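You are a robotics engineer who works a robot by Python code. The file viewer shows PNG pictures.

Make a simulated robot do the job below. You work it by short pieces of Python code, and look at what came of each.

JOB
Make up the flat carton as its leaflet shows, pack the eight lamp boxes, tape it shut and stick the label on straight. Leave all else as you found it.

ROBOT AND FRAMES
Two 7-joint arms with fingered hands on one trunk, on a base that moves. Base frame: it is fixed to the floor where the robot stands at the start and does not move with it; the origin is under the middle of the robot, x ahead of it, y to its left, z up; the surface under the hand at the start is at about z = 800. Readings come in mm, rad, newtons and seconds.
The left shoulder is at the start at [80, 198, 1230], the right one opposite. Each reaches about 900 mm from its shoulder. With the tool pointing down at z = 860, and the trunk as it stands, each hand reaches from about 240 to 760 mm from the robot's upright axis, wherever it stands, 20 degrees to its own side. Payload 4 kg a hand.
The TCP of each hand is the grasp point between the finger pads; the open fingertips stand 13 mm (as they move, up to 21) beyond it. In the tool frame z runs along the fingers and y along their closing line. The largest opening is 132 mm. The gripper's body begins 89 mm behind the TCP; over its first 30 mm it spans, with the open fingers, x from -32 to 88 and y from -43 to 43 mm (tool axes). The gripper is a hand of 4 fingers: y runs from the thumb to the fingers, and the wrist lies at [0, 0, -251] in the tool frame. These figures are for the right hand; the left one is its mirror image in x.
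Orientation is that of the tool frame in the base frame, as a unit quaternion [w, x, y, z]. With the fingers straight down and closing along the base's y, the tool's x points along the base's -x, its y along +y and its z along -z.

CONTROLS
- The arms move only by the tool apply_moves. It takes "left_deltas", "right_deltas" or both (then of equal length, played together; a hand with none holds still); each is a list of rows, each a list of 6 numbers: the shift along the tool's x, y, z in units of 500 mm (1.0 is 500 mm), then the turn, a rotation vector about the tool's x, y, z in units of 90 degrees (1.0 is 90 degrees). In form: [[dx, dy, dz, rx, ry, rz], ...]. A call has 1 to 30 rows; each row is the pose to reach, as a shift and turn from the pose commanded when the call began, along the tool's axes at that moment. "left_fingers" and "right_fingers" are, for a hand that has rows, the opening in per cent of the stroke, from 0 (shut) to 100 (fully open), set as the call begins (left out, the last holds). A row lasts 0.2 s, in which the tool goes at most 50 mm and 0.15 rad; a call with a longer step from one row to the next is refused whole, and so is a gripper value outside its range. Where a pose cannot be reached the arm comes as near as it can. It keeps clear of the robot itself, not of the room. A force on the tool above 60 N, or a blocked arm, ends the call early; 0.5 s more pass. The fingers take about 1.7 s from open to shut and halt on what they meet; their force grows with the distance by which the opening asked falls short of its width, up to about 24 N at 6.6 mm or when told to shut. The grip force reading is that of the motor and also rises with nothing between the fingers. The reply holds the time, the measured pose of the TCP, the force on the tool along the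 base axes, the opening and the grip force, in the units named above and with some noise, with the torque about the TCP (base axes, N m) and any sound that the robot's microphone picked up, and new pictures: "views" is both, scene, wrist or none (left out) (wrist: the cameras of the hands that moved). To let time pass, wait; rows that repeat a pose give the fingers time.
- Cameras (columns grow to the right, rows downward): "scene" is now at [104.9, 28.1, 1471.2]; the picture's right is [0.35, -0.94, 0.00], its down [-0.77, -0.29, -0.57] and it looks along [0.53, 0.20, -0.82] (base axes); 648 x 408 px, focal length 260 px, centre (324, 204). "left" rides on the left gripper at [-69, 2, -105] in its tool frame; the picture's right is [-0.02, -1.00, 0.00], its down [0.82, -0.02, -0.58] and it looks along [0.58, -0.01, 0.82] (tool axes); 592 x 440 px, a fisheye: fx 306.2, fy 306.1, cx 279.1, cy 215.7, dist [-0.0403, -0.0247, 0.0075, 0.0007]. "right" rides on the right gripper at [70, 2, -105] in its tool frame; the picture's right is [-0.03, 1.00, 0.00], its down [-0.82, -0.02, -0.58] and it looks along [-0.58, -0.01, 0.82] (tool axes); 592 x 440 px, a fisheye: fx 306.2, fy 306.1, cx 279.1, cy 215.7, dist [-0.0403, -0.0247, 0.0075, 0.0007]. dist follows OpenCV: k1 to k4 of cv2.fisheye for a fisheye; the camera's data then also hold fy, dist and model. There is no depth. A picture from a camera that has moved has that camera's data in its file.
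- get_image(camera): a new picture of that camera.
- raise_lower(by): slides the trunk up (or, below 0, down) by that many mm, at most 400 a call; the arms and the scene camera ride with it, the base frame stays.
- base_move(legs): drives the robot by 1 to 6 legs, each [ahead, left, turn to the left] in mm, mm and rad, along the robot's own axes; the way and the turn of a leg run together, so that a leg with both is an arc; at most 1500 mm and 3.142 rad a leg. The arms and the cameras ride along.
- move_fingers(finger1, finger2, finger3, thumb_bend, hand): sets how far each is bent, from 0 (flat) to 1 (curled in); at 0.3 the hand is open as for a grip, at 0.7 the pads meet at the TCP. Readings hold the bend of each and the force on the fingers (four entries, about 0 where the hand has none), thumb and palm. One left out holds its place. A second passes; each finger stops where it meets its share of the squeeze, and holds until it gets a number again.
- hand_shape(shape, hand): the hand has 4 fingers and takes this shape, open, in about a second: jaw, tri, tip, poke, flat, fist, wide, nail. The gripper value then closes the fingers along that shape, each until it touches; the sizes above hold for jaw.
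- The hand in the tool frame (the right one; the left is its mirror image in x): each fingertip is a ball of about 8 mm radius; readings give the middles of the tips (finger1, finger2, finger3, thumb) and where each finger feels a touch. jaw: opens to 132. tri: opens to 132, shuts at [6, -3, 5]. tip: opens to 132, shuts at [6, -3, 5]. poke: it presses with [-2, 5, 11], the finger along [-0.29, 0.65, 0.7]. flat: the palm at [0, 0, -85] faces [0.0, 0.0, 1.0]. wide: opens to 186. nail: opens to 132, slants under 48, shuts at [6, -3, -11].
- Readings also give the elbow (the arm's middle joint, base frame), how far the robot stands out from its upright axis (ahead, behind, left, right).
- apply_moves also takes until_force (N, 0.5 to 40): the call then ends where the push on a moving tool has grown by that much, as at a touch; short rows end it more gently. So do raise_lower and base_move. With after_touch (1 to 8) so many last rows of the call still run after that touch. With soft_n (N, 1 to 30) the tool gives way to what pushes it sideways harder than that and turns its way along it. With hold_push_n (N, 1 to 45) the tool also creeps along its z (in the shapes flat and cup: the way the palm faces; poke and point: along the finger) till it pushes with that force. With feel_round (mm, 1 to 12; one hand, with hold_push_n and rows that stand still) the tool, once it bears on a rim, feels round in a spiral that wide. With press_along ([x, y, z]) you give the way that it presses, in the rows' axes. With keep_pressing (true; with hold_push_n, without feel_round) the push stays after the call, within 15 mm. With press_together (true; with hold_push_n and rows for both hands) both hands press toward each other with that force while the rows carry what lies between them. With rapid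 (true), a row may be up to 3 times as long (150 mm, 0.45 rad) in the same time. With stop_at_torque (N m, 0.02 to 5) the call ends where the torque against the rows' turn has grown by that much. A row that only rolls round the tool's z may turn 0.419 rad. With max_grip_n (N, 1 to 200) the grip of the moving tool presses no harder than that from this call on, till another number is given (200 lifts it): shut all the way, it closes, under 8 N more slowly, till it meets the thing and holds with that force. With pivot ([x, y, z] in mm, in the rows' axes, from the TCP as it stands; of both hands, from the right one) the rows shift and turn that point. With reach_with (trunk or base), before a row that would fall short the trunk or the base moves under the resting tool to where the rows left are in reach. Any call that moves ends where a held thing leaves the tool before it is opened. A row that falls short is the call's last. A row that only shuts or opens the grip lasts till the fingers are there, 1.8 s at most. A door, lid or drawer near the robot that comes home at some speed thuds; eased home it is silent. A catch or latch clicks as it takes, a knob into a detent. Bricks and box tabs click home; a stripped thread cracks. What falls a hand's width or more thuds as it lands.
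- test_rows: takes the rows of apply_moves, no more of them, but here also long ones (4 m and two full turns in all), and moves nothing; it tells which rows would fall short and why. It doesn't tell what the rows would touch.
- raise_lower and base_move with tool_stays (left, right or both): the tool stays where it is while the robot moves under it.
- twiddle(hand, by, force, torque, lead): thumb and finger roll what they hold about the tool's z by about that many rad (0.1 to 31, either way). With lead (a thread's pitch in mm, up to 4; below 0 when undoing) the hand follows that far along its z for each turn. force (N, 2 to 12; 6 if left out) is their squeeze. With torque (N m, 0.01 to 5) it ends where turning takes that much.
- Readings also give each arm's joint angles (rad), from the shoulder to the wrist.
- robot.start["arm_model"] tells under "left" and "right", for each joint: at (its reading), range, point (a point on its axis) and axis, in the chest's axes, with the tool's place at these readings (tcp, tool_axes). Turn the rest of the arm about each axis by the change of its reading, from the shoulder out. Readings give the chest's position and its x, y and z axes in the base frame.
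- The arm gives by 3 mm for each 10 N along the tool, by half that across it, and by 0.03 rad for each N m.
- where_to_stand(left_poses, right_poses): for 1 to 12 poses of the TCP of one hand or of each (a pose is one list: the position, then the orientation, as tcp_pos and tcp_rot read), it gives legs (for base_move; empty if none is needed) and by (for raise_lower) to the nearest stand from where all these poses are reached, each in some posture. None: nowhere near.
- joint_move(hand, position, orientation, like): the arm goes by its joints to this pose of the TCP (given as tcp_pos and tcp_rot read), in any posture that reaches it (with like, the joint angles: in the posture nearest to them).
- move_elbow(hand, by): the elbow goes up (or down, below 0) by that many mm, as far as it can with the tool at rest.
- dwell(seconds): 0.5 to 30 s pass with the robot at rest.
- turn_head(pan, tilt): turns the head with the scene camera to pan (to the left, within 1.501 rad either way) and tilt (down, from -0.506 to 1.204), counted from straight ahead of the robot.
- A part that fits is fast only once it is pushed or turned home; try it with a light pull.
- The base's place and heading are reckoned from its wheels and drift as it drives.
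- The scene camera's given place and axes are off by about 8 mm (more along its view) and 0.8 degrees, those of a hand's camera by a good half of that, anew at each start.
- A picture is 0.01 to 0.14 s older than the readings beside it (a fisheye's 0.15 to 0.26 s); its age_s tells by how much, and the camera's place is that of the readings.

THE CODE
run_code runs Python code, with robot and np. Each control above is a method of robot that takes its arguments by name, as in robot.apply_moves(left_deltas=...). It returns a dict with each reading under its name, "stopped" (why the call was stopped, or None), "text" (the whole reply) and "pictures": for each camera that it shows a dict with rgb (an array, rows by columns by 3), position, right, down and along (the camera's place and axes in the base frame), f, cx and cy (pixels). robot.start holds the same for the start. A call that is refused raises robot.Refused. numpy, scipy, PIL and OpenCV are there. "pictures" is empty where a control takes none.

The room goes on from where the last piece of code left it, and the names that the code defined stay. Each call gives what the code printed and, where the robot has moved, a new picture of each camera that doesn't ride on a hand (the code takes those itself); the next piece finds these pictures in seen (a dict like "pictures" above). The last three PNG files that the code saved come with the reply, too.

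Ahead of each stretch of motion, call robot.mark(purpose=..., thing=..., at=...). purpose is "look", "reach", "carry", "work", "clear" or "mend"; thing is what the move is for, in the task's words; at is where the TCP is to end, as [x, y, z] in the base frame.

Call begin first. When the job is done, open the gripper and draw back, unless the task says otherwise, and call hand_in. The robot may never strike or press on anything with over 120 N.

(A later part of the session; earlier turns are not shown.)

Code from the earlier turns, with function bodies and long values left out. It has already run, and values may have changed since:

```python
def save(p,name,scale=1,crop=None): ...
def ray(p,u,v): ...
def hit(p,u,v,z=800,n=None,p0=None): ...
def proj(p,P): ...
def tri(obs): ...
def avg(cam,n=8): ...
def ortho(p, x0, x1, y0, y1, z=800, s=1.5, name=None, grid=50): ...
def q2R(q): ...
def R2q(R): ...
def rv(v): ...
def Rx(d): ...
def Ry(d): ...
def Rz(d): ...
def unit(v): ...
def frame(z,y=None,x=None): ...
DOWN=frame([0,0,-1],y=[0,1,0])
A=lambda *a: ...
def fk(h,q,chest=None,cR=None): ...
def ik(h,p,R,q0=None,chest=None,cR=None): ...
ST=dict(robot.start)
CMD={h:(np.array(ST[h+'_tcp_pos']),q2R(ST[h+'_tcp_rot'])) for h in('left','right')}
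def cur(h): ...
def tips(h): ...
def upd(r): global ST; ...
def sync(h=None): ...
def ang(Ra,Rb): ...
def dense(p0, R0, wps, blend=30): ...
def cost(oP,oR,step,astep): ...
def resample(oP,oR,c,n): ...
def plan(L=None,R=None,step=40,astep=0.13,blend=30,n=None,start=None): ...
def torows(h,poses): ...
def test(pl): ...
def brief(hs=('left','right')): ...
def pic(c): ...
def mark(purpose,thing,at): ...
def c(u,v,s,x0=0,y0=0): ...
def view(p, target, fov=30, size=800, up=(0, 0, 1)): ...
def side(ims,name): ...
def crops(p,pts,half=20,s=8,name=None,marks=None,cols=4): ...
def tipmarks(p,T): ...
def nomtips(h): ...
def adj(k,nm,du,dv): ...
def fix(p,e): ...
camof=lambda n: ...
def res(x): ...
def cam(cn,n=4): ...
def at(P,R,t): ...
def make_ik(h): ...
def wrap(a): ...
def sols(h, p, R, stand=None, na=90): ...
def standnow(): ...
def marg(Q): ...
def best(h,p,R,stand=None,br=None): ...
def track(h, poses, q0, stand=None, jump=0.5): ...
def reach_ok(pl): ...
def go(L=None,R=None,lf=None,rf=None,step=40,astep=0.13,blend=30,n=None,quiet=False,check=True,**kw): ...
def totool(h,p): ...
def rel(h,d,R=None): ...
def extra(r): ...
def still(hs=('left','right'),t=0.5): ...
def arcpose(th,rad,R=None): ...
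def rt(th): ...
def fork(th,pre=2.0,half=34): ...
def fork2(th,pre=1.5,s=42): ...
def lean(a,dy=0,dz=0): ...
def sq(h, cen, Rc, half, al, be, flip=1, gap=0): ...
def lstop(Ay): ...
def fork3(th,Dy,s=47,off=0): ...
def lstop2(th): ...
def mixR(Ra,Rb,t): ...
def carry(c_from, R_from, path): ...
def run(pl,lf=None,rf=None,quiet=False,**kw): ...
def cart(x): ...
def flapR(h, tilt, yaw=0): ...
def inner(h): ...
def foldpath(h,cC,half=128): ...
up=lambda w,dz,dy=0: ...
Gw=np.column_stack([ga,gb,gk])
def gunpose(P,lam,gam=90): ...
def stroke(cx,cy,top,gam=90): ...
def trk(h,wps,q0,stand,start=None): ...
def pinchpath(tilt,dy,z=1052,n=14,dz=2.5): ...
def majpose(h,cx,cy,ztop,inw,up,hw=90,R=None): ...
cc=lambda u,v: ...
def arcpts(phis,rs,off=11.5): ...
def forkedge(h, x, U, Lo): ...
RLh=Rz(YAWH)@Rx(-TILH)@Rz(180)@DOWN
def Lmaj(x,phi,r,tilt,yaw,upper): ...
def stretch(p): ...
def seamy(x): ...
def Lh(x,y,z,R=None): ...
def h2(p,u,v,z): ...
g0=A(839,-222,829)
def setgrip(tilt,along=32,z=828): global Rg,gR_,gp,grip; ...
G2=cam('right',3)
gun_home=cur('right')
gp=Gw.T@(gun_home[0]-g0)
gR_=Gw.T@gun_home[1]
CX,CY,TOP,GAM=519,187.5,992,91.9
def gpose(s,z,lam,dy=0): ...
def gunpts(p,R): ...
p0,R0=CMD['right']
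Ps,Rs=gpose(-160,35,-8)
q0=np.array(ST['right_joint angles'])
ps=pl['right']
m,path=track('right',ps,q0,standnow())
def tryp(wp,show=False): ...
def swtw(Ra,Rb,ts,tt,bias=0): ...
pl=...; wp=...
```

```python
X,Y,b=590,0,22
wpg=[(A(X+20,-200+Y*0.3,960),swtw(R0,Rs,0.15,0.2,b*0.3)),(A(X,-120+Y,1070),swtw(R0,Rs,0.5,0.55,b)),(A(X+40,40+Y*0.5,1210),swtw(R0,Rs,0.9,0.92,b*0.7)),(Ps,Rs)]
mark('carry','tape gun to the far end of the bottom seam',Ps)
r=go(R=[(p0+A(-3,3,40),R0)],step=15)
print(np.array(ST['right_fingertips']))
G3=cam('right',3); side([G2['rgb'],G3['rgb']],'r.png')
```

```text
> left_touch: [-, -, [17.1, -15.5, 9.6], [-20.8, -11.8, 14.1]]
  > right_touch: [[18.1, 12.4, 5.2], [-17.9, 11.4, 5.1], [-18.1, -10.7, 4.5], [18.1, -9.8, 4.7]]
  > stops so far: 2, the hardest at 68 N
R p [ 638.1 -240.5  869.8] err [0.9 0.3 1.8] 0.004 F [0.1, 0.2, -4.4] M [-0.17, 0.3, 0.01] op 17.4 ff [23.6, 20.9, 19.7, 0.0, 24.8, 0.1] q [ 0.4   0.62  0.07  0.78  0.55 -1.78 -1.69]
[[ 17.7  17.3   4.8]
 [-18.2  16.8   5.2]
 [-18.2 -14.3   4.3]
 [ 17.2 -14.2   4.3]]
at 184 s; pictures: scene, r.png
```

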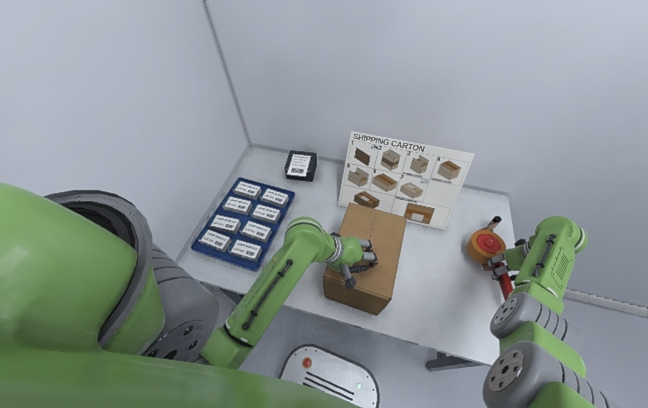

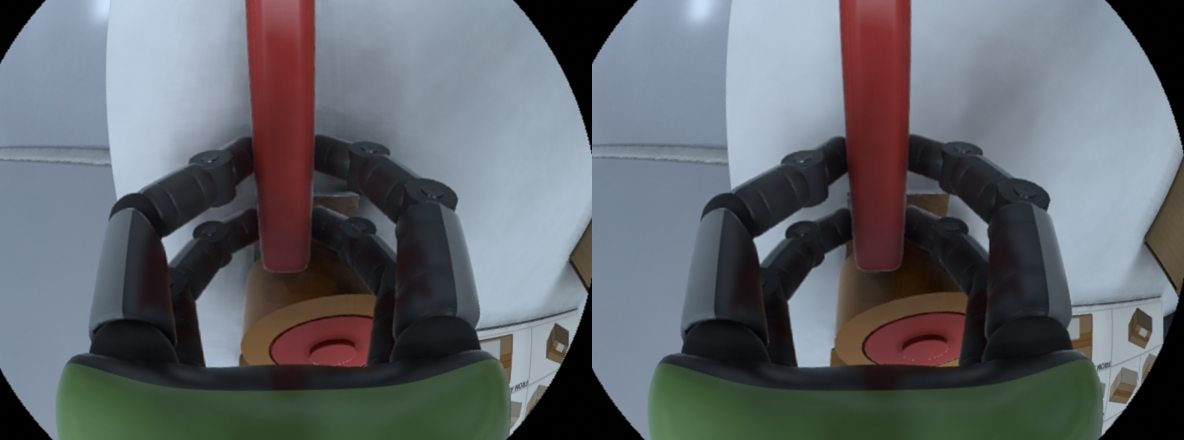

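```python
r=go(R=wpg,step=35,astep=0.12,blend=50)
brief(); print(np.array(ST['right_fingertips']),ST['chest position'])
G4=cam('right',3); save(G4,'r.png',2); Lp=cam('left',4); save(Lp,'l.png',2); S=cam('scene',4); save(S,'s.png',6,(290,140,470,320))
print(gunpts(*cur('right')))
```

```text
> left_touch: [-, -, [16.4, -15.9, 10.5], [-22.1, -11.2, 14.1]]
  > right_touch: [[19.6, 12.7, 4.4], [-17.6, 11.2, 5.2], [-19.2, -11.5, 4.8], [19.2, -9.8, 4.8]]
  > stops so far: 2, the hardest at 68 N
R p [ 710.2  194.9 1229.5] err [-2.8  0.7  6.3] 0.004 F [-0.5, 0.3, -3.9] M [-0.03, 0.08, 0.01] op 17.2 ff [22.7, 21.6, 22.0, 0.0, 22.4, 0.0] q [ 0.05  0.59  0.72  0.24  2.24 -2.03  0.64]
L p [ 463.   183.  1012.2] err [ 2.3  0.  10.1] 0.010 F [-1.4, 0.2, 16.7] M [0.15, -0.01, 0.12] op 4.1 ff [0.0, 0.1, 12.1, 0.0, 4.3, 0.0] q [-0.26 -0.87  0.98  1.74  0.89 -1.59 -0.22]
R p [ 710.2  194.9 1229.5] err [-2.8  0.7  6.3] 0.004 F [-0.5, 0.3, -3.9] M [-0.03, 0.08, 0.01] op 17.2 ff [22.7, 21.6, 22.0, 0.0, 22.4, 0.0] q [ 0.05  0.59  0.72  0.24  2.24 -2.03  0.64]
[[ 17.7  17.3   4.8]
 [-18.   16.2   5.2]
 [-17.4 -15.3   4.4]
 [ 17.8 -15.6   4.5]] [69.8, 168.6, 1428.1]
{'roller': array([ 676.76621418,  193.29228678, 1033.1956006 ]), 'rollerL': array([ 675.81719777,  221.27618849, 1033.17083866]), 'rollerR': array([ 677.6474437 ,  167.3072352 , 1033.21859383]), 'roll': array([ 735.53322764,  195.37814745, 1138.18172975]), 'hend': array([ 708.47238161,  194.62448349, 1323.57628901]), 'blade': array([ 699.73112544,  194.08259729, 1046.19514906])}
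at 190 s; pictures: scene, r.png, l.png, s.png
```

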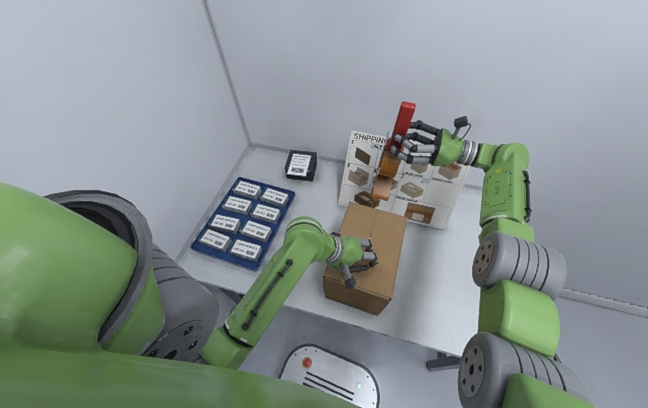

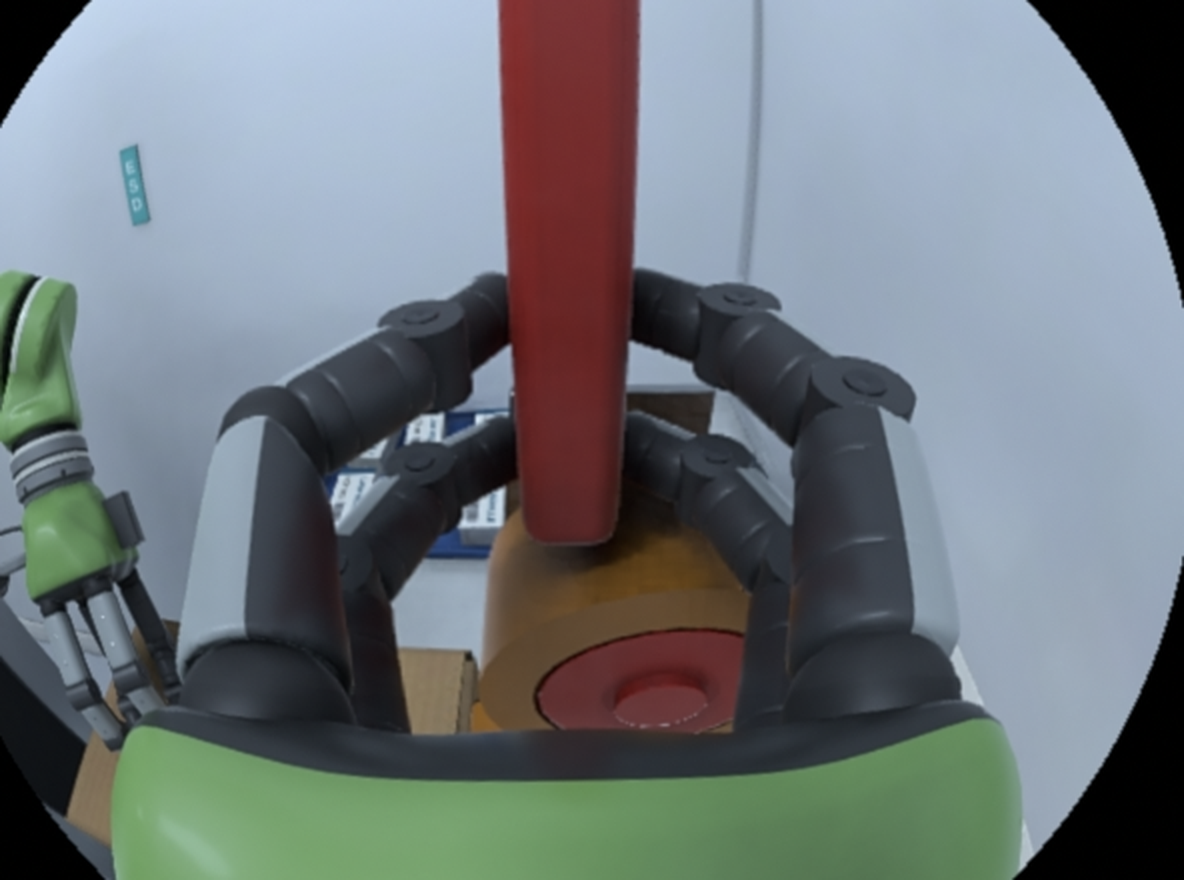

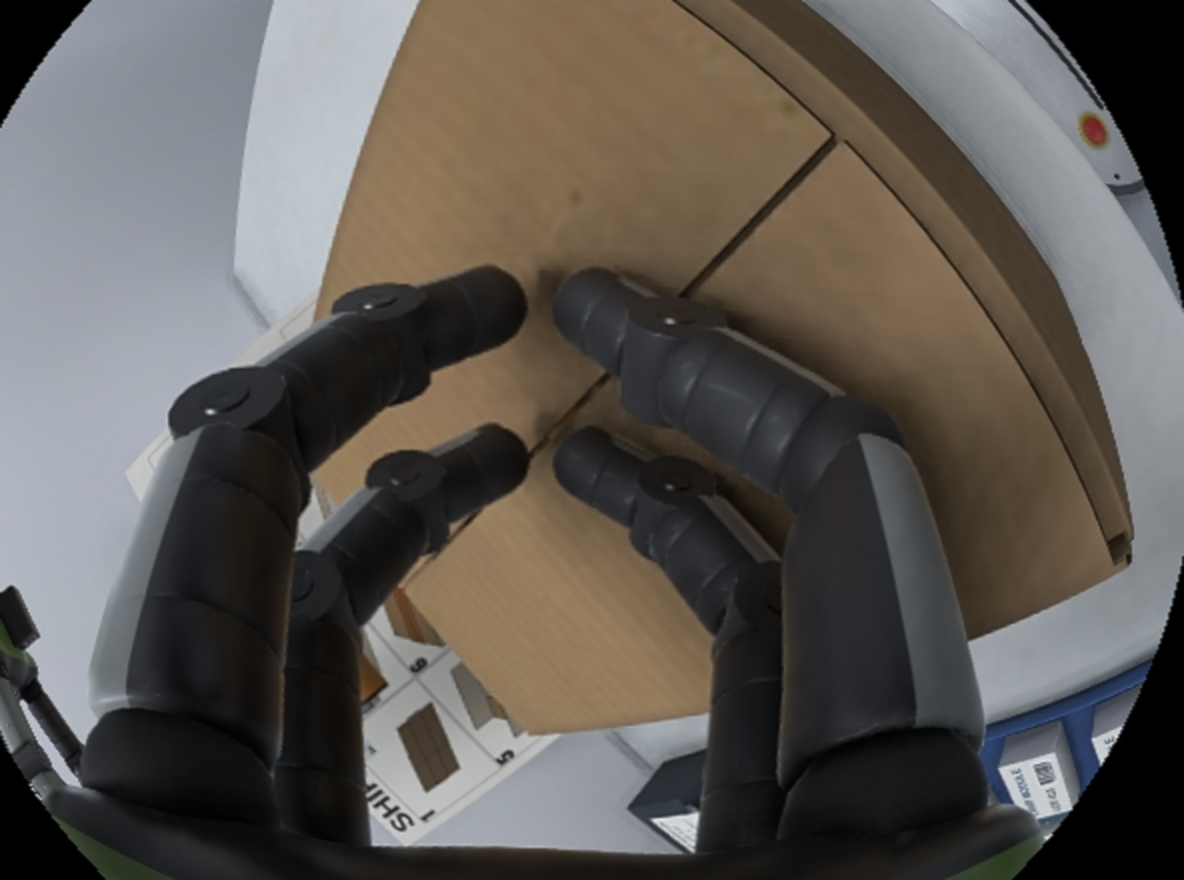

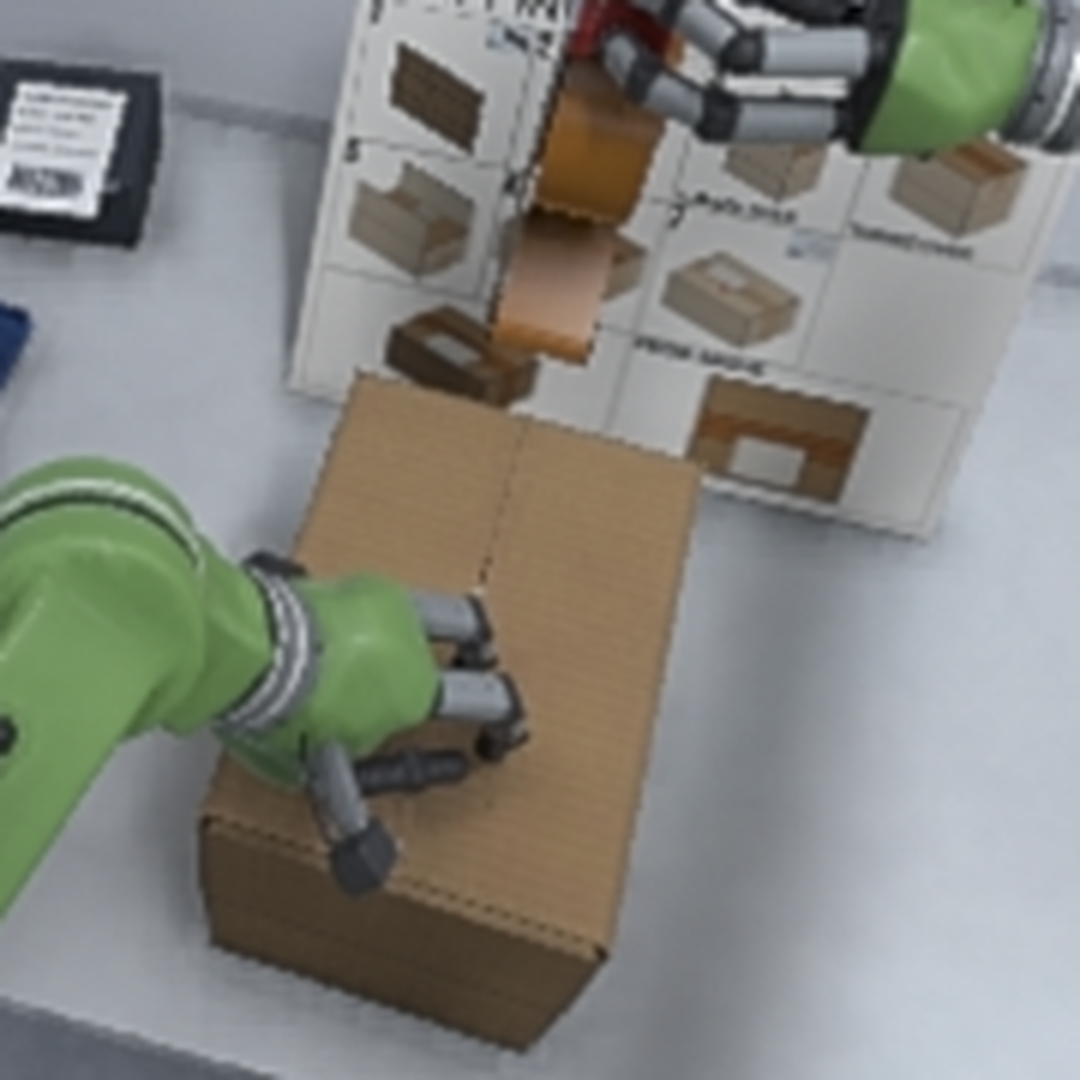

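```python
c2=lambda u,v: c(u,v,6,290,140)
for nm,uv in [('FL',(360,372)),('FR',(702,465)),('NL',(200,817)),('NR',(610,955)),('seamF',(523,415)),('seam',(483,585))]:
    print(nm,hit(S,*c2(*uv),z=992).round(1))
g=gunpts(*cur('right'))
for k in('rollerL','rollerR','roller'):
    uv=proj(S,g[k]); print(k,((uv-A(290,140)+.5)*6).round())
crops(S,[proj(S,g['roller'])],half=20,s=16,name='c.png',marks=[[tuple(proj(S,g[k]))for k in('rollerL','rollerR','roller','blade')]],cols=1)
print(ST['chest axes'])
```

```text
FL [646.  282.7 992. ]
FR [652.1 100.  992. ]
NL [387.4 276.6 992. ]
NR [392.9  92.  992. ]
seamF [649.8 194.  992. ]
seam [545. 188. 992.]
rollerL [498. 317.]
rollerR [601. 344.]
roller [551. 331.]
[[1.0, -0.002, -0.0008], [0.002, 1.0, 0.0003], [0.0008, -0.0003, 1.0]]
at 190 s; pictures: c.png
```

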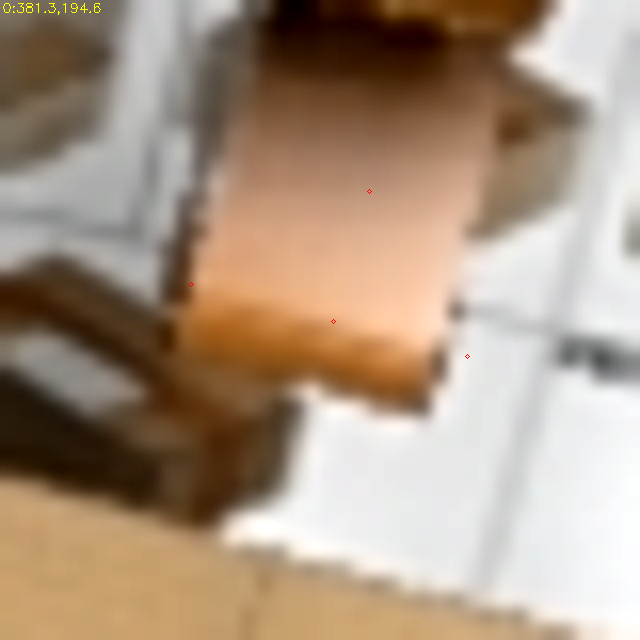

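```python
CX,CY=519.5,187.8
def gstate():
    g=gunpts(*cur('right')); p,R=cur('right'); G=R@gR_.T; d=Rz(GAM)@A(0,1,0)
    o=g['roller']-A(CX,CY,TOP); lam=np.degrees(np.arctan2(G[:,0]@d,G[2,0]))
    print('roller s %.1f z %.1f dy %.1f lean %.1f'%(o@d,o[2],o@(Rz(GAM-90)@A(0,1,0)),lam),'F',ST['right_contact_force'],'M',ST['right_moment'],'ff',ST['right_finger forces'],'tips y',np.array(ST['right_fingertips'])[:,1],'| LF',ST['left_contact_force'],ST['left_finger forces'])
mark('work','press the tape end onto the far end wall',gpose(-138,-60,-8,-2)[0])
r=go(R=[gpose(-158,-40,-8,-2),gpose(-152,-62,-8,-2)],step=30,blend=10,quiet=True); gstate()
r=go(R=[gpose(-137,-62,-8,-2)],step=6); gstate()
Lp=cam('left',2); save(Lp,'l.png',2); G5=cam('right',2); save(G5,'r.png',2)
```

```text
roller s -150.5 z -57.4 dy -1.6 lean -8.0 F [0.6, -1.0, -4.4] M [0.03, 0.1, 0.01] ff [22.9, 21.7, 22.5, 0.0, 22.2, 0.0] tips y [ 17.3  16.2 -16.1 -13.8] | LF [-1.4, -0.1, 17.0] [0.1, 0.1, 9.2, 0.0, 7.4, 0.0]
  > left_touch: [-, -, [17.6, -16.1, 11.3], [-20.6, -10.4, 14.7]]
  > right_touch: [[17.8, 11.2, 4.0], [-18.1, 12.0, 5.4], [-18.2, -9.9, 4.3], [17.5, -10.5, 4.8]]
  > stops so far: 2, the hardest at 68 N
R p [ 689.6  191.3 1128.9] err [-1.  -0.5  2.7] 0.011 F [1.6, -0.3, -4.1] M [0.02, -0.23, 0.0] op 16.9 ff [20.7, 25.0, 20.6, 0.0, 23.4, 0.1] q [ 0.06  0.62  0.44  0.29  2.22 -2.04  0.44]
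roller s -138.2 z -59.7 dy -2.3 lean -7.3 F [1.6, -0.3, -4.1] M [0.02, -0.23, 0.0] ff [20.7, 25.0, 20.6, 0.0, 23.4, 0.1] tips y [ 16.1  16.2 -16.1 -15.4] | LF [-1.2, 0.4, 17.5] [0.0, 0.0, 8.4, 0.0, 9.0, 0.0]
at 193 s; pictures: scene, l.png, r.png
```

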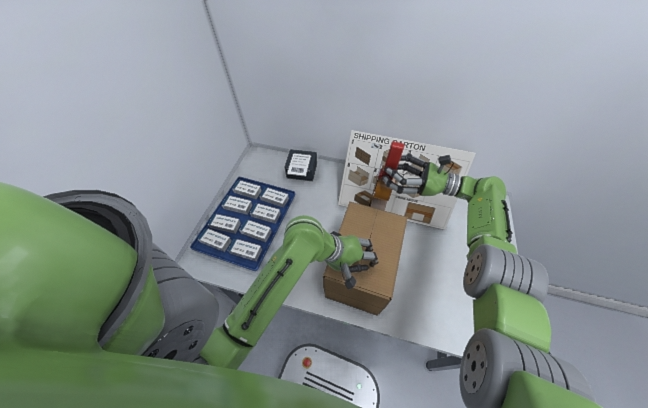

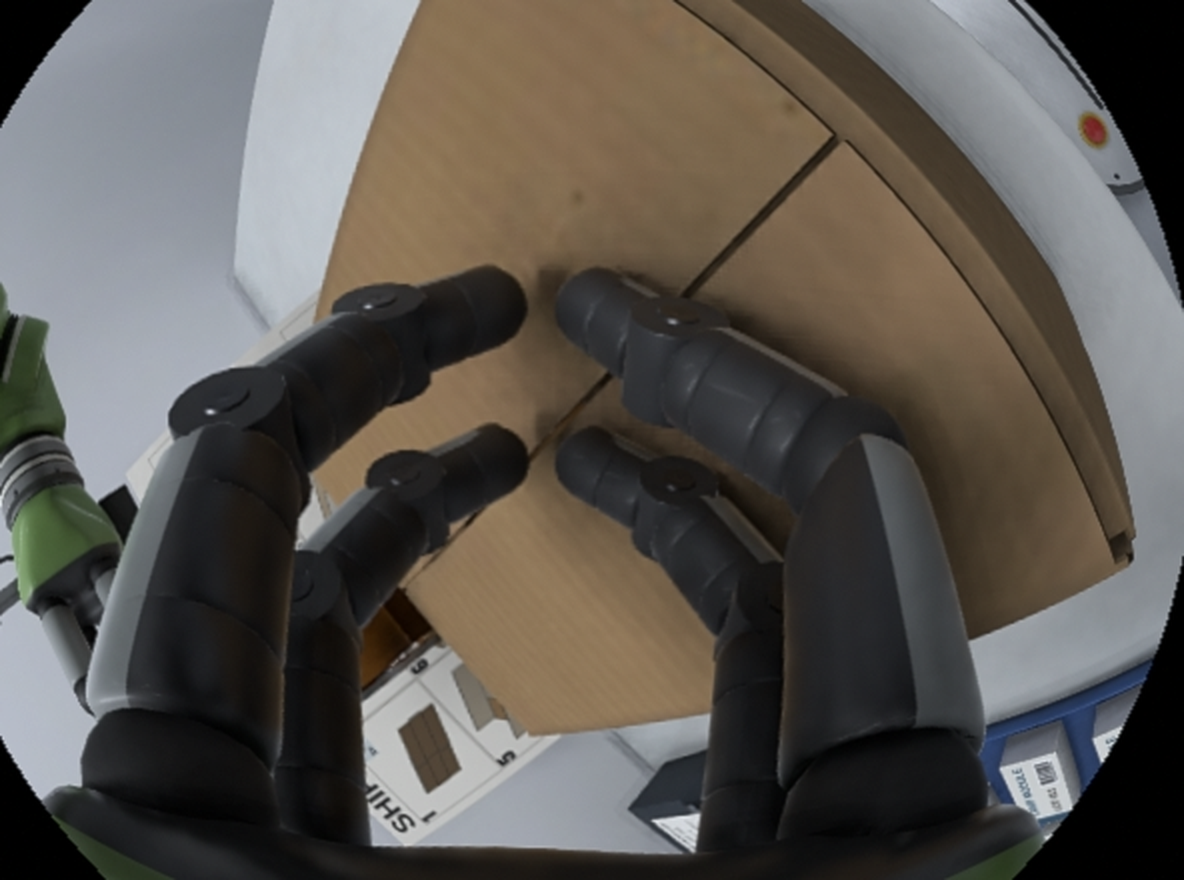

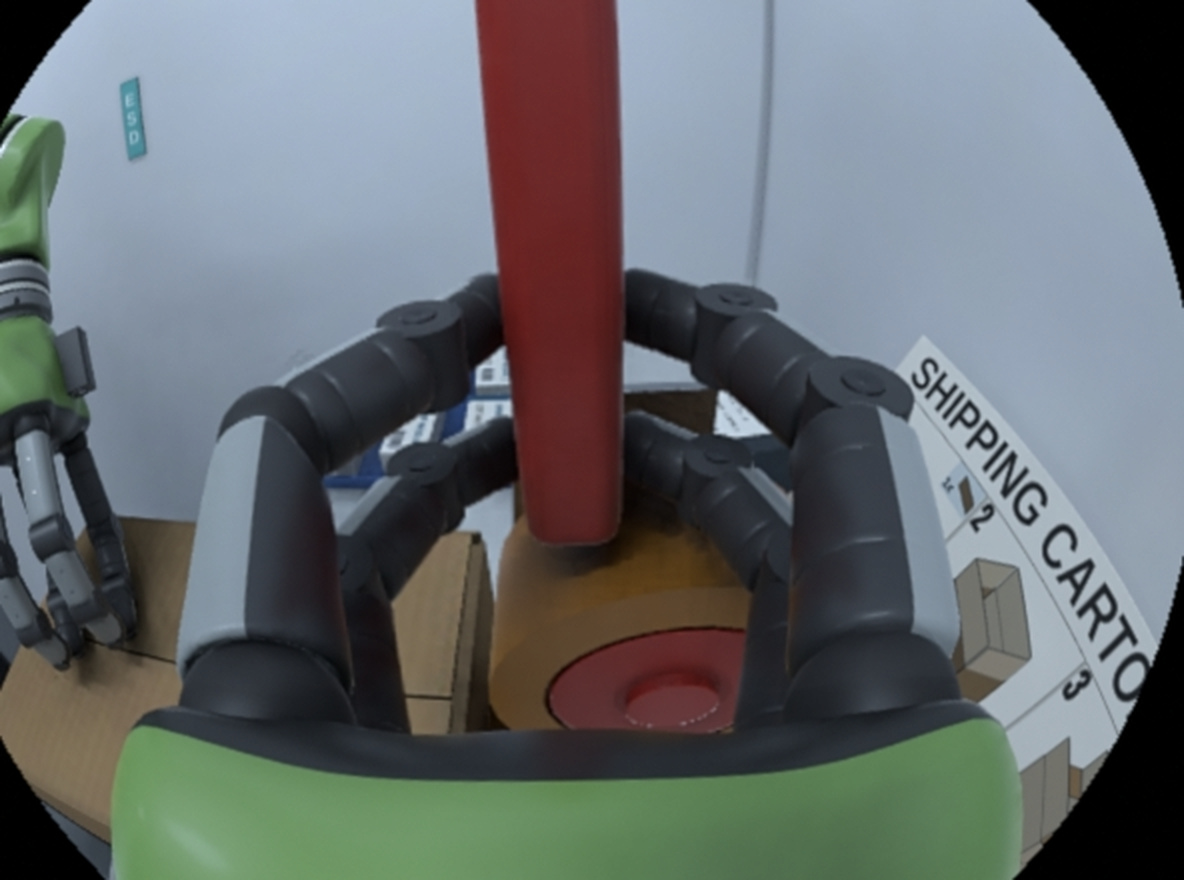

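```python
KH,KW=7.9,1.7
def gmom(lam,Fs,Fz):
    l=np.radians(lam); a=A(np.sin(l),np.cos(l),0)[:2]; b=A(-np.cos(l),np.sin(l),0)[:2]
    r=-199*a-6.5*b; rc=-68*a+20*b
    return (r[1]*Fs-r[0]*Fz + rc[0]*4.3)/1000
def gcmd(s,z,lam,Fs=0,Fz=0,dy=-2):
    p,R=gpose(s-0.2*Fs,z-0.2*Fz-ZOFF,lam,dy); M=gmom(lam,Fs,Fz)
    _,R2=gpose(s,z,lam-(KH+KW)*M,dy)
    return (p,R2)
ZOFF=2.5
def gtrue():
    p,R=cur('right'); d=Rz(GAM)@A(0,1,0); lf_=Rz(GAM-90)@A(0,1,0); G=R@gR_.T
    M=-np.array(ST['right_moment'])@lf_; lam=np.degrees(np.arctan2(G[:,0]@d,G[2,0]))+KH*M
    G2_=rv(-lf_*np.radians(KH*M))@G; o=p-G2_@gp-A(CX,CY,TOP); F=np.array(ST['right_contact_force'])
    print('true roller s %.1f z %.1f dy %.1f lean %.1f  Fs %.1f Fz %.1f Fy %.1f M %.2f'%(o@d,o[2],o@lf_,lam,F@d,F[2]+4.3,F@lf_,M),'ff',ST['right_finger forces'],'| LF',ST['left_contact_force'],ST['left_finger forces'][2::2])
gtrue()
r=go(R=[gcmd(-143,-60,-8,-4,0)],step=8,astep=0.04); gtrue()
G6=cam('right',2)
r=go(R=[gcmd(-143,-40,-8,-4,0)],step=5); gtrue()
G7=cam('right',2); side([G6['rgb'],G7['rgb']],'r.png')
```

```text
true roller s -144.5 z -60.6 dy -2.3 lean -5.5  Fs -1.6 Fz 0.2 Fy -0.4 M 0.23 ff [20.7, 25.0, 20.6, 0.0, 23.4, 0.1] | LF [-1.2, 0.4, 17.5] [8.4, 9.0]
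  > left_touch: [-, -, [17.1, -16.0, 10.7], [-21.3, -11.8, 13.5]]
  > right_touch: [[18.3, 11.3, 3.4], [-19.4, 14.2, 4.5], [-18.1, -7.7, 3.9], [17.7, -11.5, 4.9]]
  > stops so far: 2, the hardest at 68 N
R p [ 696.7  191.7 1128.6] err [ 0.9 -0.2  2.9] 0.028 F [3.8, 0.2, -4.1] M [0.03, -0.73, 0.0] op 17.2 ff [20.2, 28.0, 18.7, 0.0, 25.4, 0.1] q [ 0.06  0.67  0.39  0.24  2.22 -2.03  0.51]
true roller s -144.1 z -59.8 dy -1.9 lean -7.7  Fs -3.8 Fz 0.2 Fy 0.1 M 0.73 ff [20.2, 28.0, 18.7, 0.0, 25.4, 0.1] | LF [-3.0, -0.3, 17.1] [12.5, 5.2]
  > left_touch: [-, -, [16.7, -15.5, 9.8], [-21.5, -11.5, 14.1]]
  > right_touch: [[18.4, 11.2, 3.6], [-18.9, 14.0, 5.1], [-18.1, -7.3, 4.2], [18.4, -11.6, 4.8]]
  > heard: rip
  > stops so far: 2, the hardest at 68 N
R p [ 694.4  190.3 1147.2] err [-1.4 -1.6  1.5] 0.028 F [4.8, -0.1, -4.4] M [0.02, -0.71, 0.01] op 17.2 ff [20.7, 27.8, 19.0, 0.0, 25.5, 0.0] q [ 0.06  0.6   0.51  0.27  2.22 -2.03  0.58]
true roller s -141.0 z -41.0 dy -3.6 lean -7.9  Fs -4.8 Fz -0.1 Fy -0.3 M 0.71 ff [20.7, 27.8, 19.0, 0.0, 25.5, 0.0] | LF [-2.2, -1.1, 16.9] [10.8, 6.7]
at 195 s; pictures: scene, r.png
```

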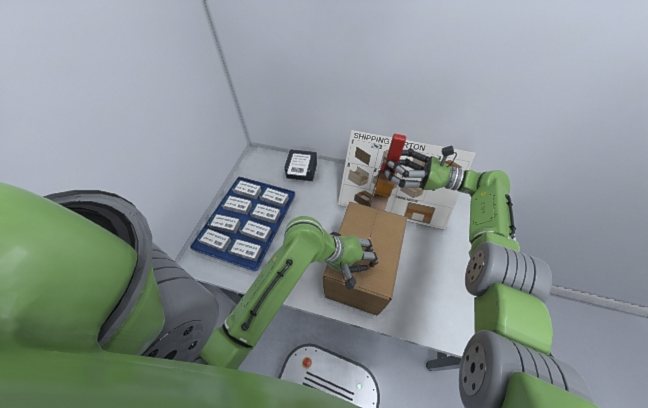

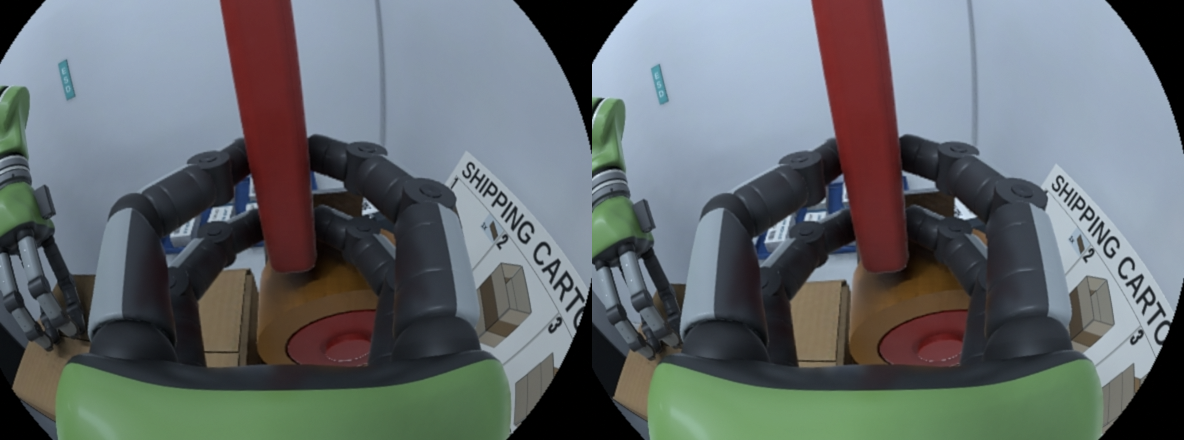

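```python
SF=-131.5
def edge(s0,th,lam,F,sg):
    t=np.radians(th); n=A(sg*np.cos(t),np.sin(t),0)
    return gcmd(s0+12*n[0],12*n[1],lam,F*n[0],F*n[1])
wp=[gcmd(SF-12,-15,-7,-4,0),edge(SF,0,-5,4,-1),edge(SF,22,-4,4,-1),edge(SF,45,-2,4.5,-1),edge(SF,68,0,5,-1),edge(SF,90,2,6,-1),gcmd(-105,11.5,12,0,6)]
mark('work','roll the tape over the far edge onto the bottom seam',wp[-1][0])
r=go(R=wp,step=7,astep=0.04,blend=0); gtrue()
G7=cam('right',2); save(G7,'r.png',2); S=cam('scene',3); save(S,'s.png',6,(290,140,470,320))
```

```text
> left_touch: [-, -, [17.4, -15.2, 11.1], [-22.3, -10.9, 14.8]]
  > right_touch: [[18.1, 11.3, 4.0], [-18.9, 11.9, 3.8], [-18.1, -9.7, 4.1], [19.1, -11.1, 4.8]]
  > heard: rip
  > stops so far: 2, the hardest at 68 N
R p [ 585.2  186.9 1199.7] err [-4.3 -1.5  3.9] 0.011 F [-0.4, -0.5, 1.7] M [-0.06, -0.19, 0.02] op 17.2 ff [22.3, 23.8, 22.2, 0.1, 22.7, 0.0] q [ 0.08 -0.1   1.05  0.78  2.28 -2.07  0.51]
true roller s -105.8 z 12.6 dy -3.6 lean 13.5  Fs 0.4 Fz 6.0 Fy -0.5 M 0.19 ff [22.3, 23.8, 22.2, 0.1, 22.7, 0.0] | LF [1.0, -0.5, 15.6] [9.5, 6.7]
at 200 s; pictures: scene, r.png, s.png
```

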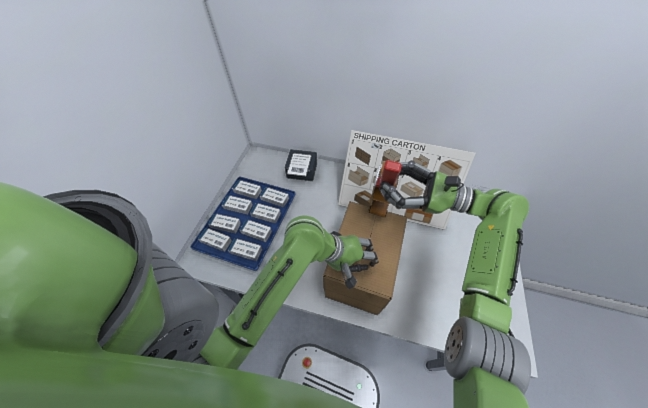

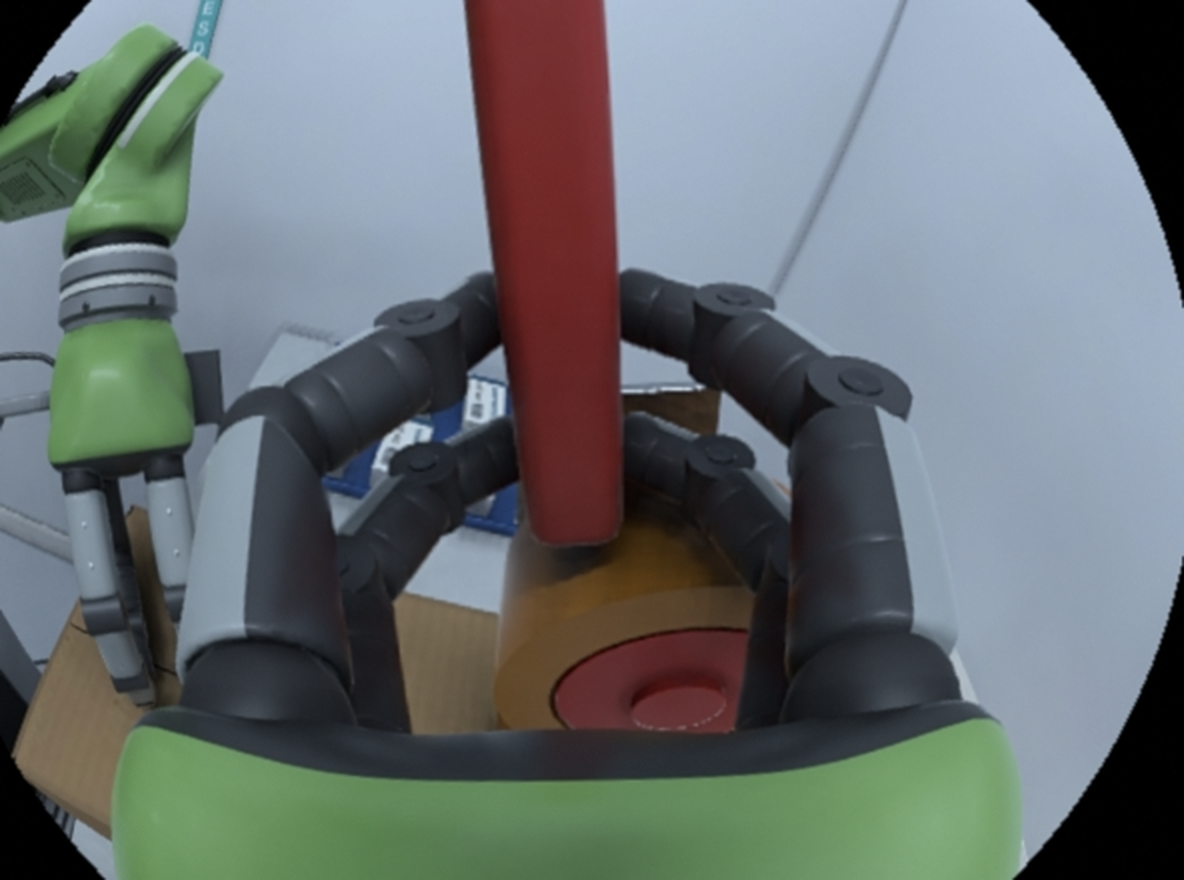

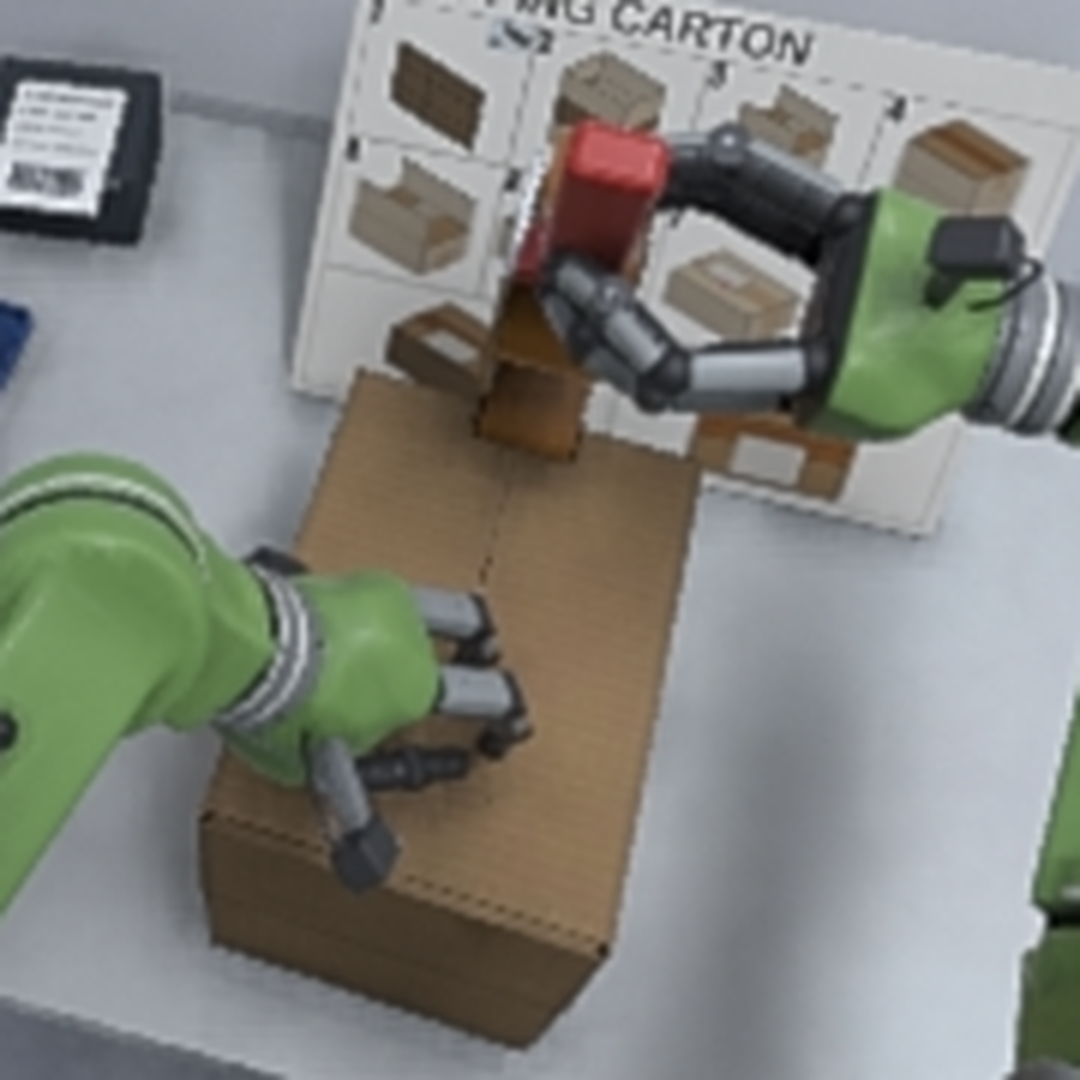

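```python
mark('work','roll the tape along the bottom seam',gcmd(-25,11.5,10,0,6,1.5)[0])
r=go(R=[gcmd(-25,11.5,10,0,6,1.5)],step=12,astep=0.04,blend=0); gtrue()
G7=cam('right',2); save(G7,'r.png',2); S=cam('scene',3); save(S,'s.png',6,(290,140,470,320)); Lp=cam('left',2); save(Lp,'l.png',2)
```

```text
> left_touch: [-, -, [17.1, -15.8, 10.0], [-22.0, -10.3, 13.8]]
  > right_touch: [[17.7, 11.0, 3.9], [-19.0, 12.2, 4.1], [-17.6, -9.9, 3.7], [19.0, -11.3, 5.4]]
  > heard: rip, rip
  > stops so far: 2, the hardest at 68 N
R p [ 512.8  187.3 1200.2] err [-3.5 -2.2  3.3] 0.013 F [0.5, -0.1, 2.2] M [-0.1, -0.22, 0.04] op 17.5 ff [22.4, 23.8, 21.7, 0.0, 22.9, 0.0] q [ 0.09 -0.44  1.19  1.03  2.31 -2.09  0.59]
true roller s -28.6 z 12.2 dy 0.5 lean 12.1  Fs -0.5 Fz 6.5 Fy -0.1 M 0.22 ff [22.4, 23.8, 21.7, 0.0, 22.9, 0.0] | LF [0.9, 0.7, 14.9] [9.6, 6.1]
at 202 s; pictures: scene, r.png, s.png, l.png
```

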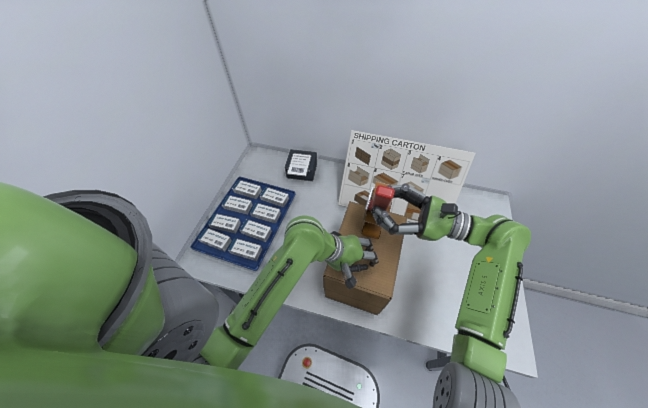

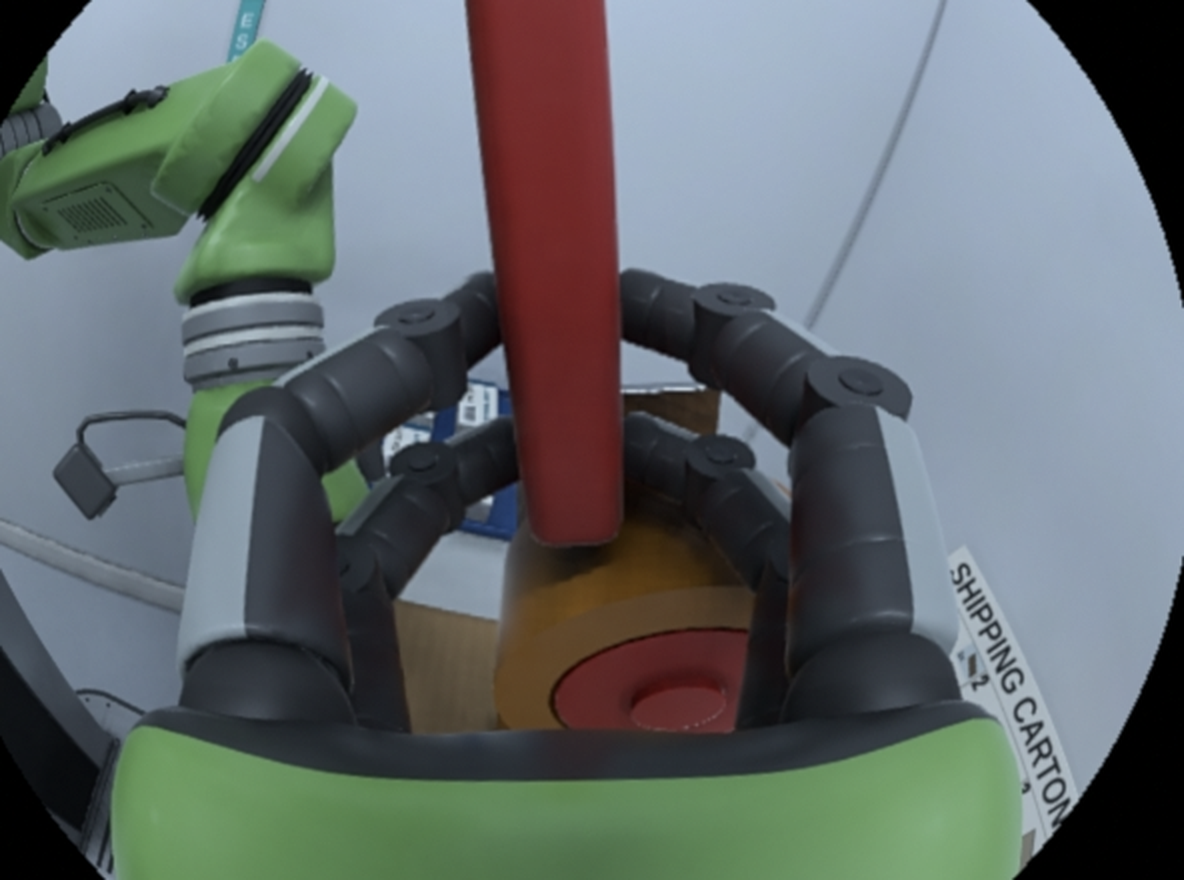

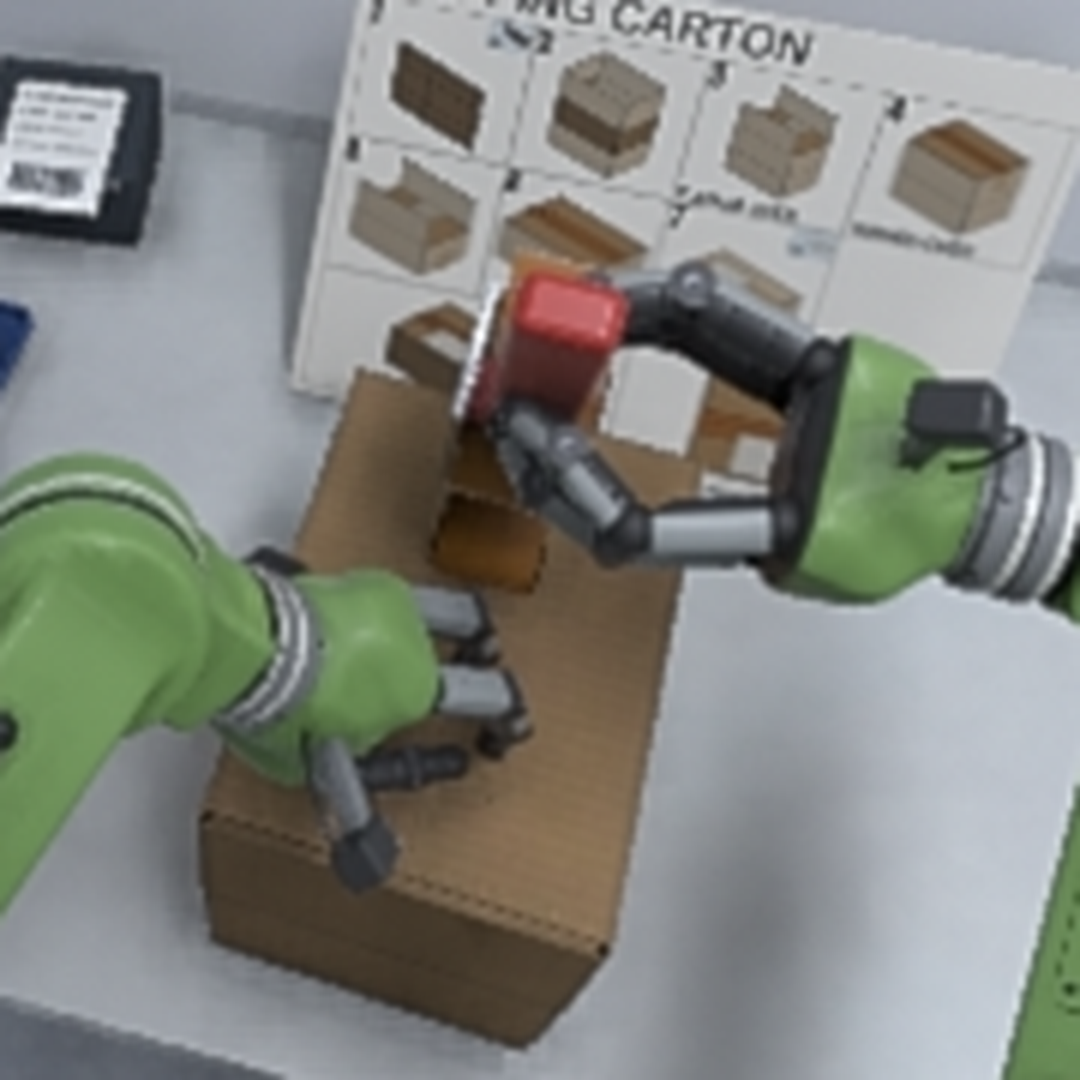

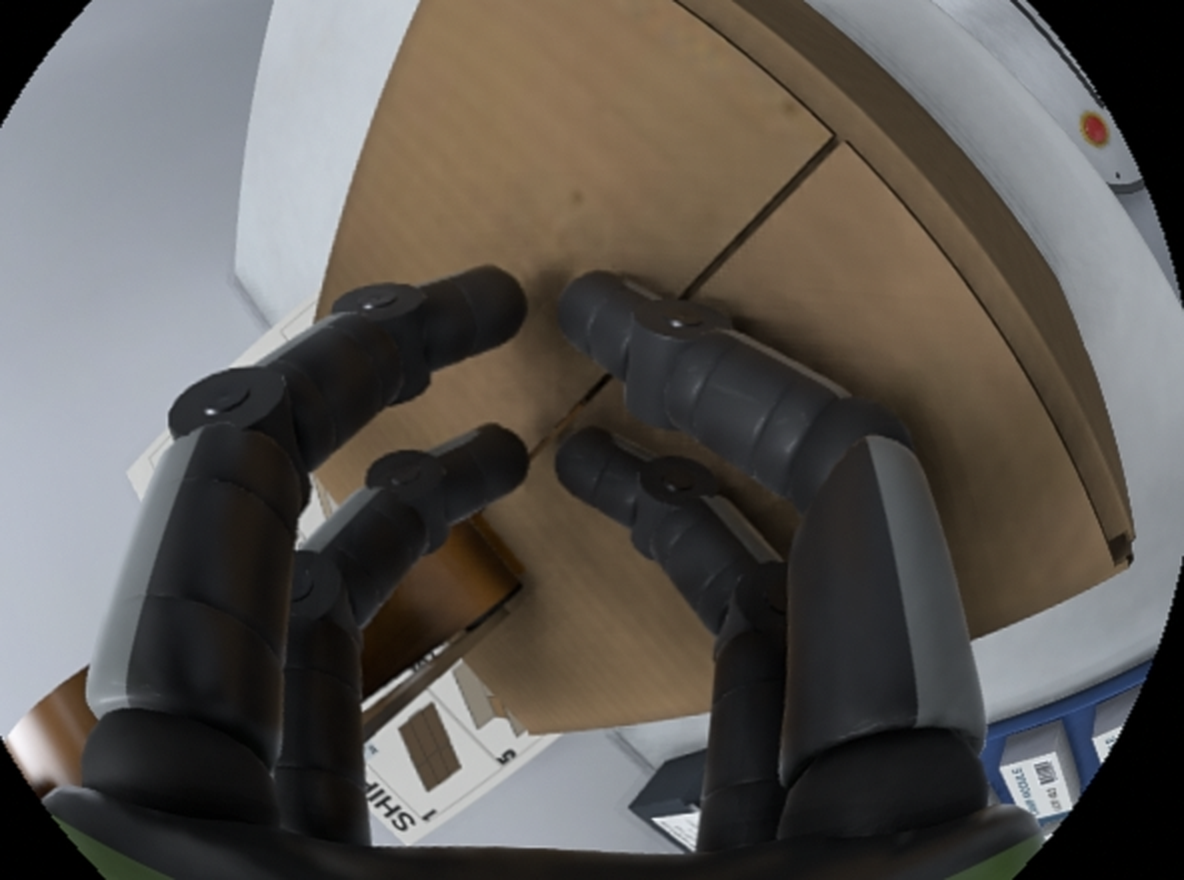

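```python
RL2=Rz(12)@Rx(-38)@Rz(180)@DOWN
wl=[Lh(457,seamy(458)+3,1010),Lh(462,228,1018,mixR(RLh,RL2,0.6)),Lh(466,258,1010,RL2),Lh(466,259,993.5,RL2)]
mark('work','steady the carton beside the seam',wl[-1][0])
r=go(L=wl,R=[gcmd(-25,11.0,10,0,8,1.5)],step=14,astep=0.08,blend=8); gtrue()
print(tips('left').round(1))
S=cam('scene',3); save(S,'s.png',6,(290,140,470,320)); Lp=cam('left',3); save(Lp,'l.png',2)
```

```text
> left_touch: [-, -, [17.7, -15.7, 7.9], [-20.4, -10.2, 11.8]]
  > right_touch: [[17.9, 11.2, 5.1], [-18.6, 12.4, 3.2], [-17.9, -10.0, 4.9], [19.9, -10.7, 4.7]]
  > stops so far: 2, the hardest at 68 N
L p [ 468.3  252.9 1009. ] err [ 0.5 -1.   4.9] 0.008 F [-1.8, 0.4, 6.5] M [0.03, 0.03, -0.03] op 5.5 ff [0.0, 0.0, 3.1, 0.0, 3.4, 0.0] q [ 0.13 -0.73  1.12  1.45  1.41 -2.14 -0.59]
R p [ 513.5  187.1 1200.1] err [-2.8 -2.4  4.1] 0.012 F [0.5, 0.0, 4.5] M [-0.08, -0.27, -0.02] op 17.5 ff [22.1, 24.7, 21.1, 0.1, 23.4, 0.0] q [ 0.09 -0.44  1.19  1.02  2.31 -2.09  0.6 ]
true roller s -28.5 z 12.0 dy 0.2 lean 11.9  Fs -0.5 Fz 8.8 Fy -0.0 M 0.27 ff [22.1, 24.7, 21.1, 0.1, 23.4, 0.0] | LF [-1.8, 0.4, 6.5] [3.1, 3.4]
[[ 452.6  237.4 1011.4]
 [ 488.6  244.6 1012.6]
 [ 484.7  259.9 1001.6]
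 [ 450.4  252.  1001.6]]
at 204 s; pictures: scene, s.png, l.png
```

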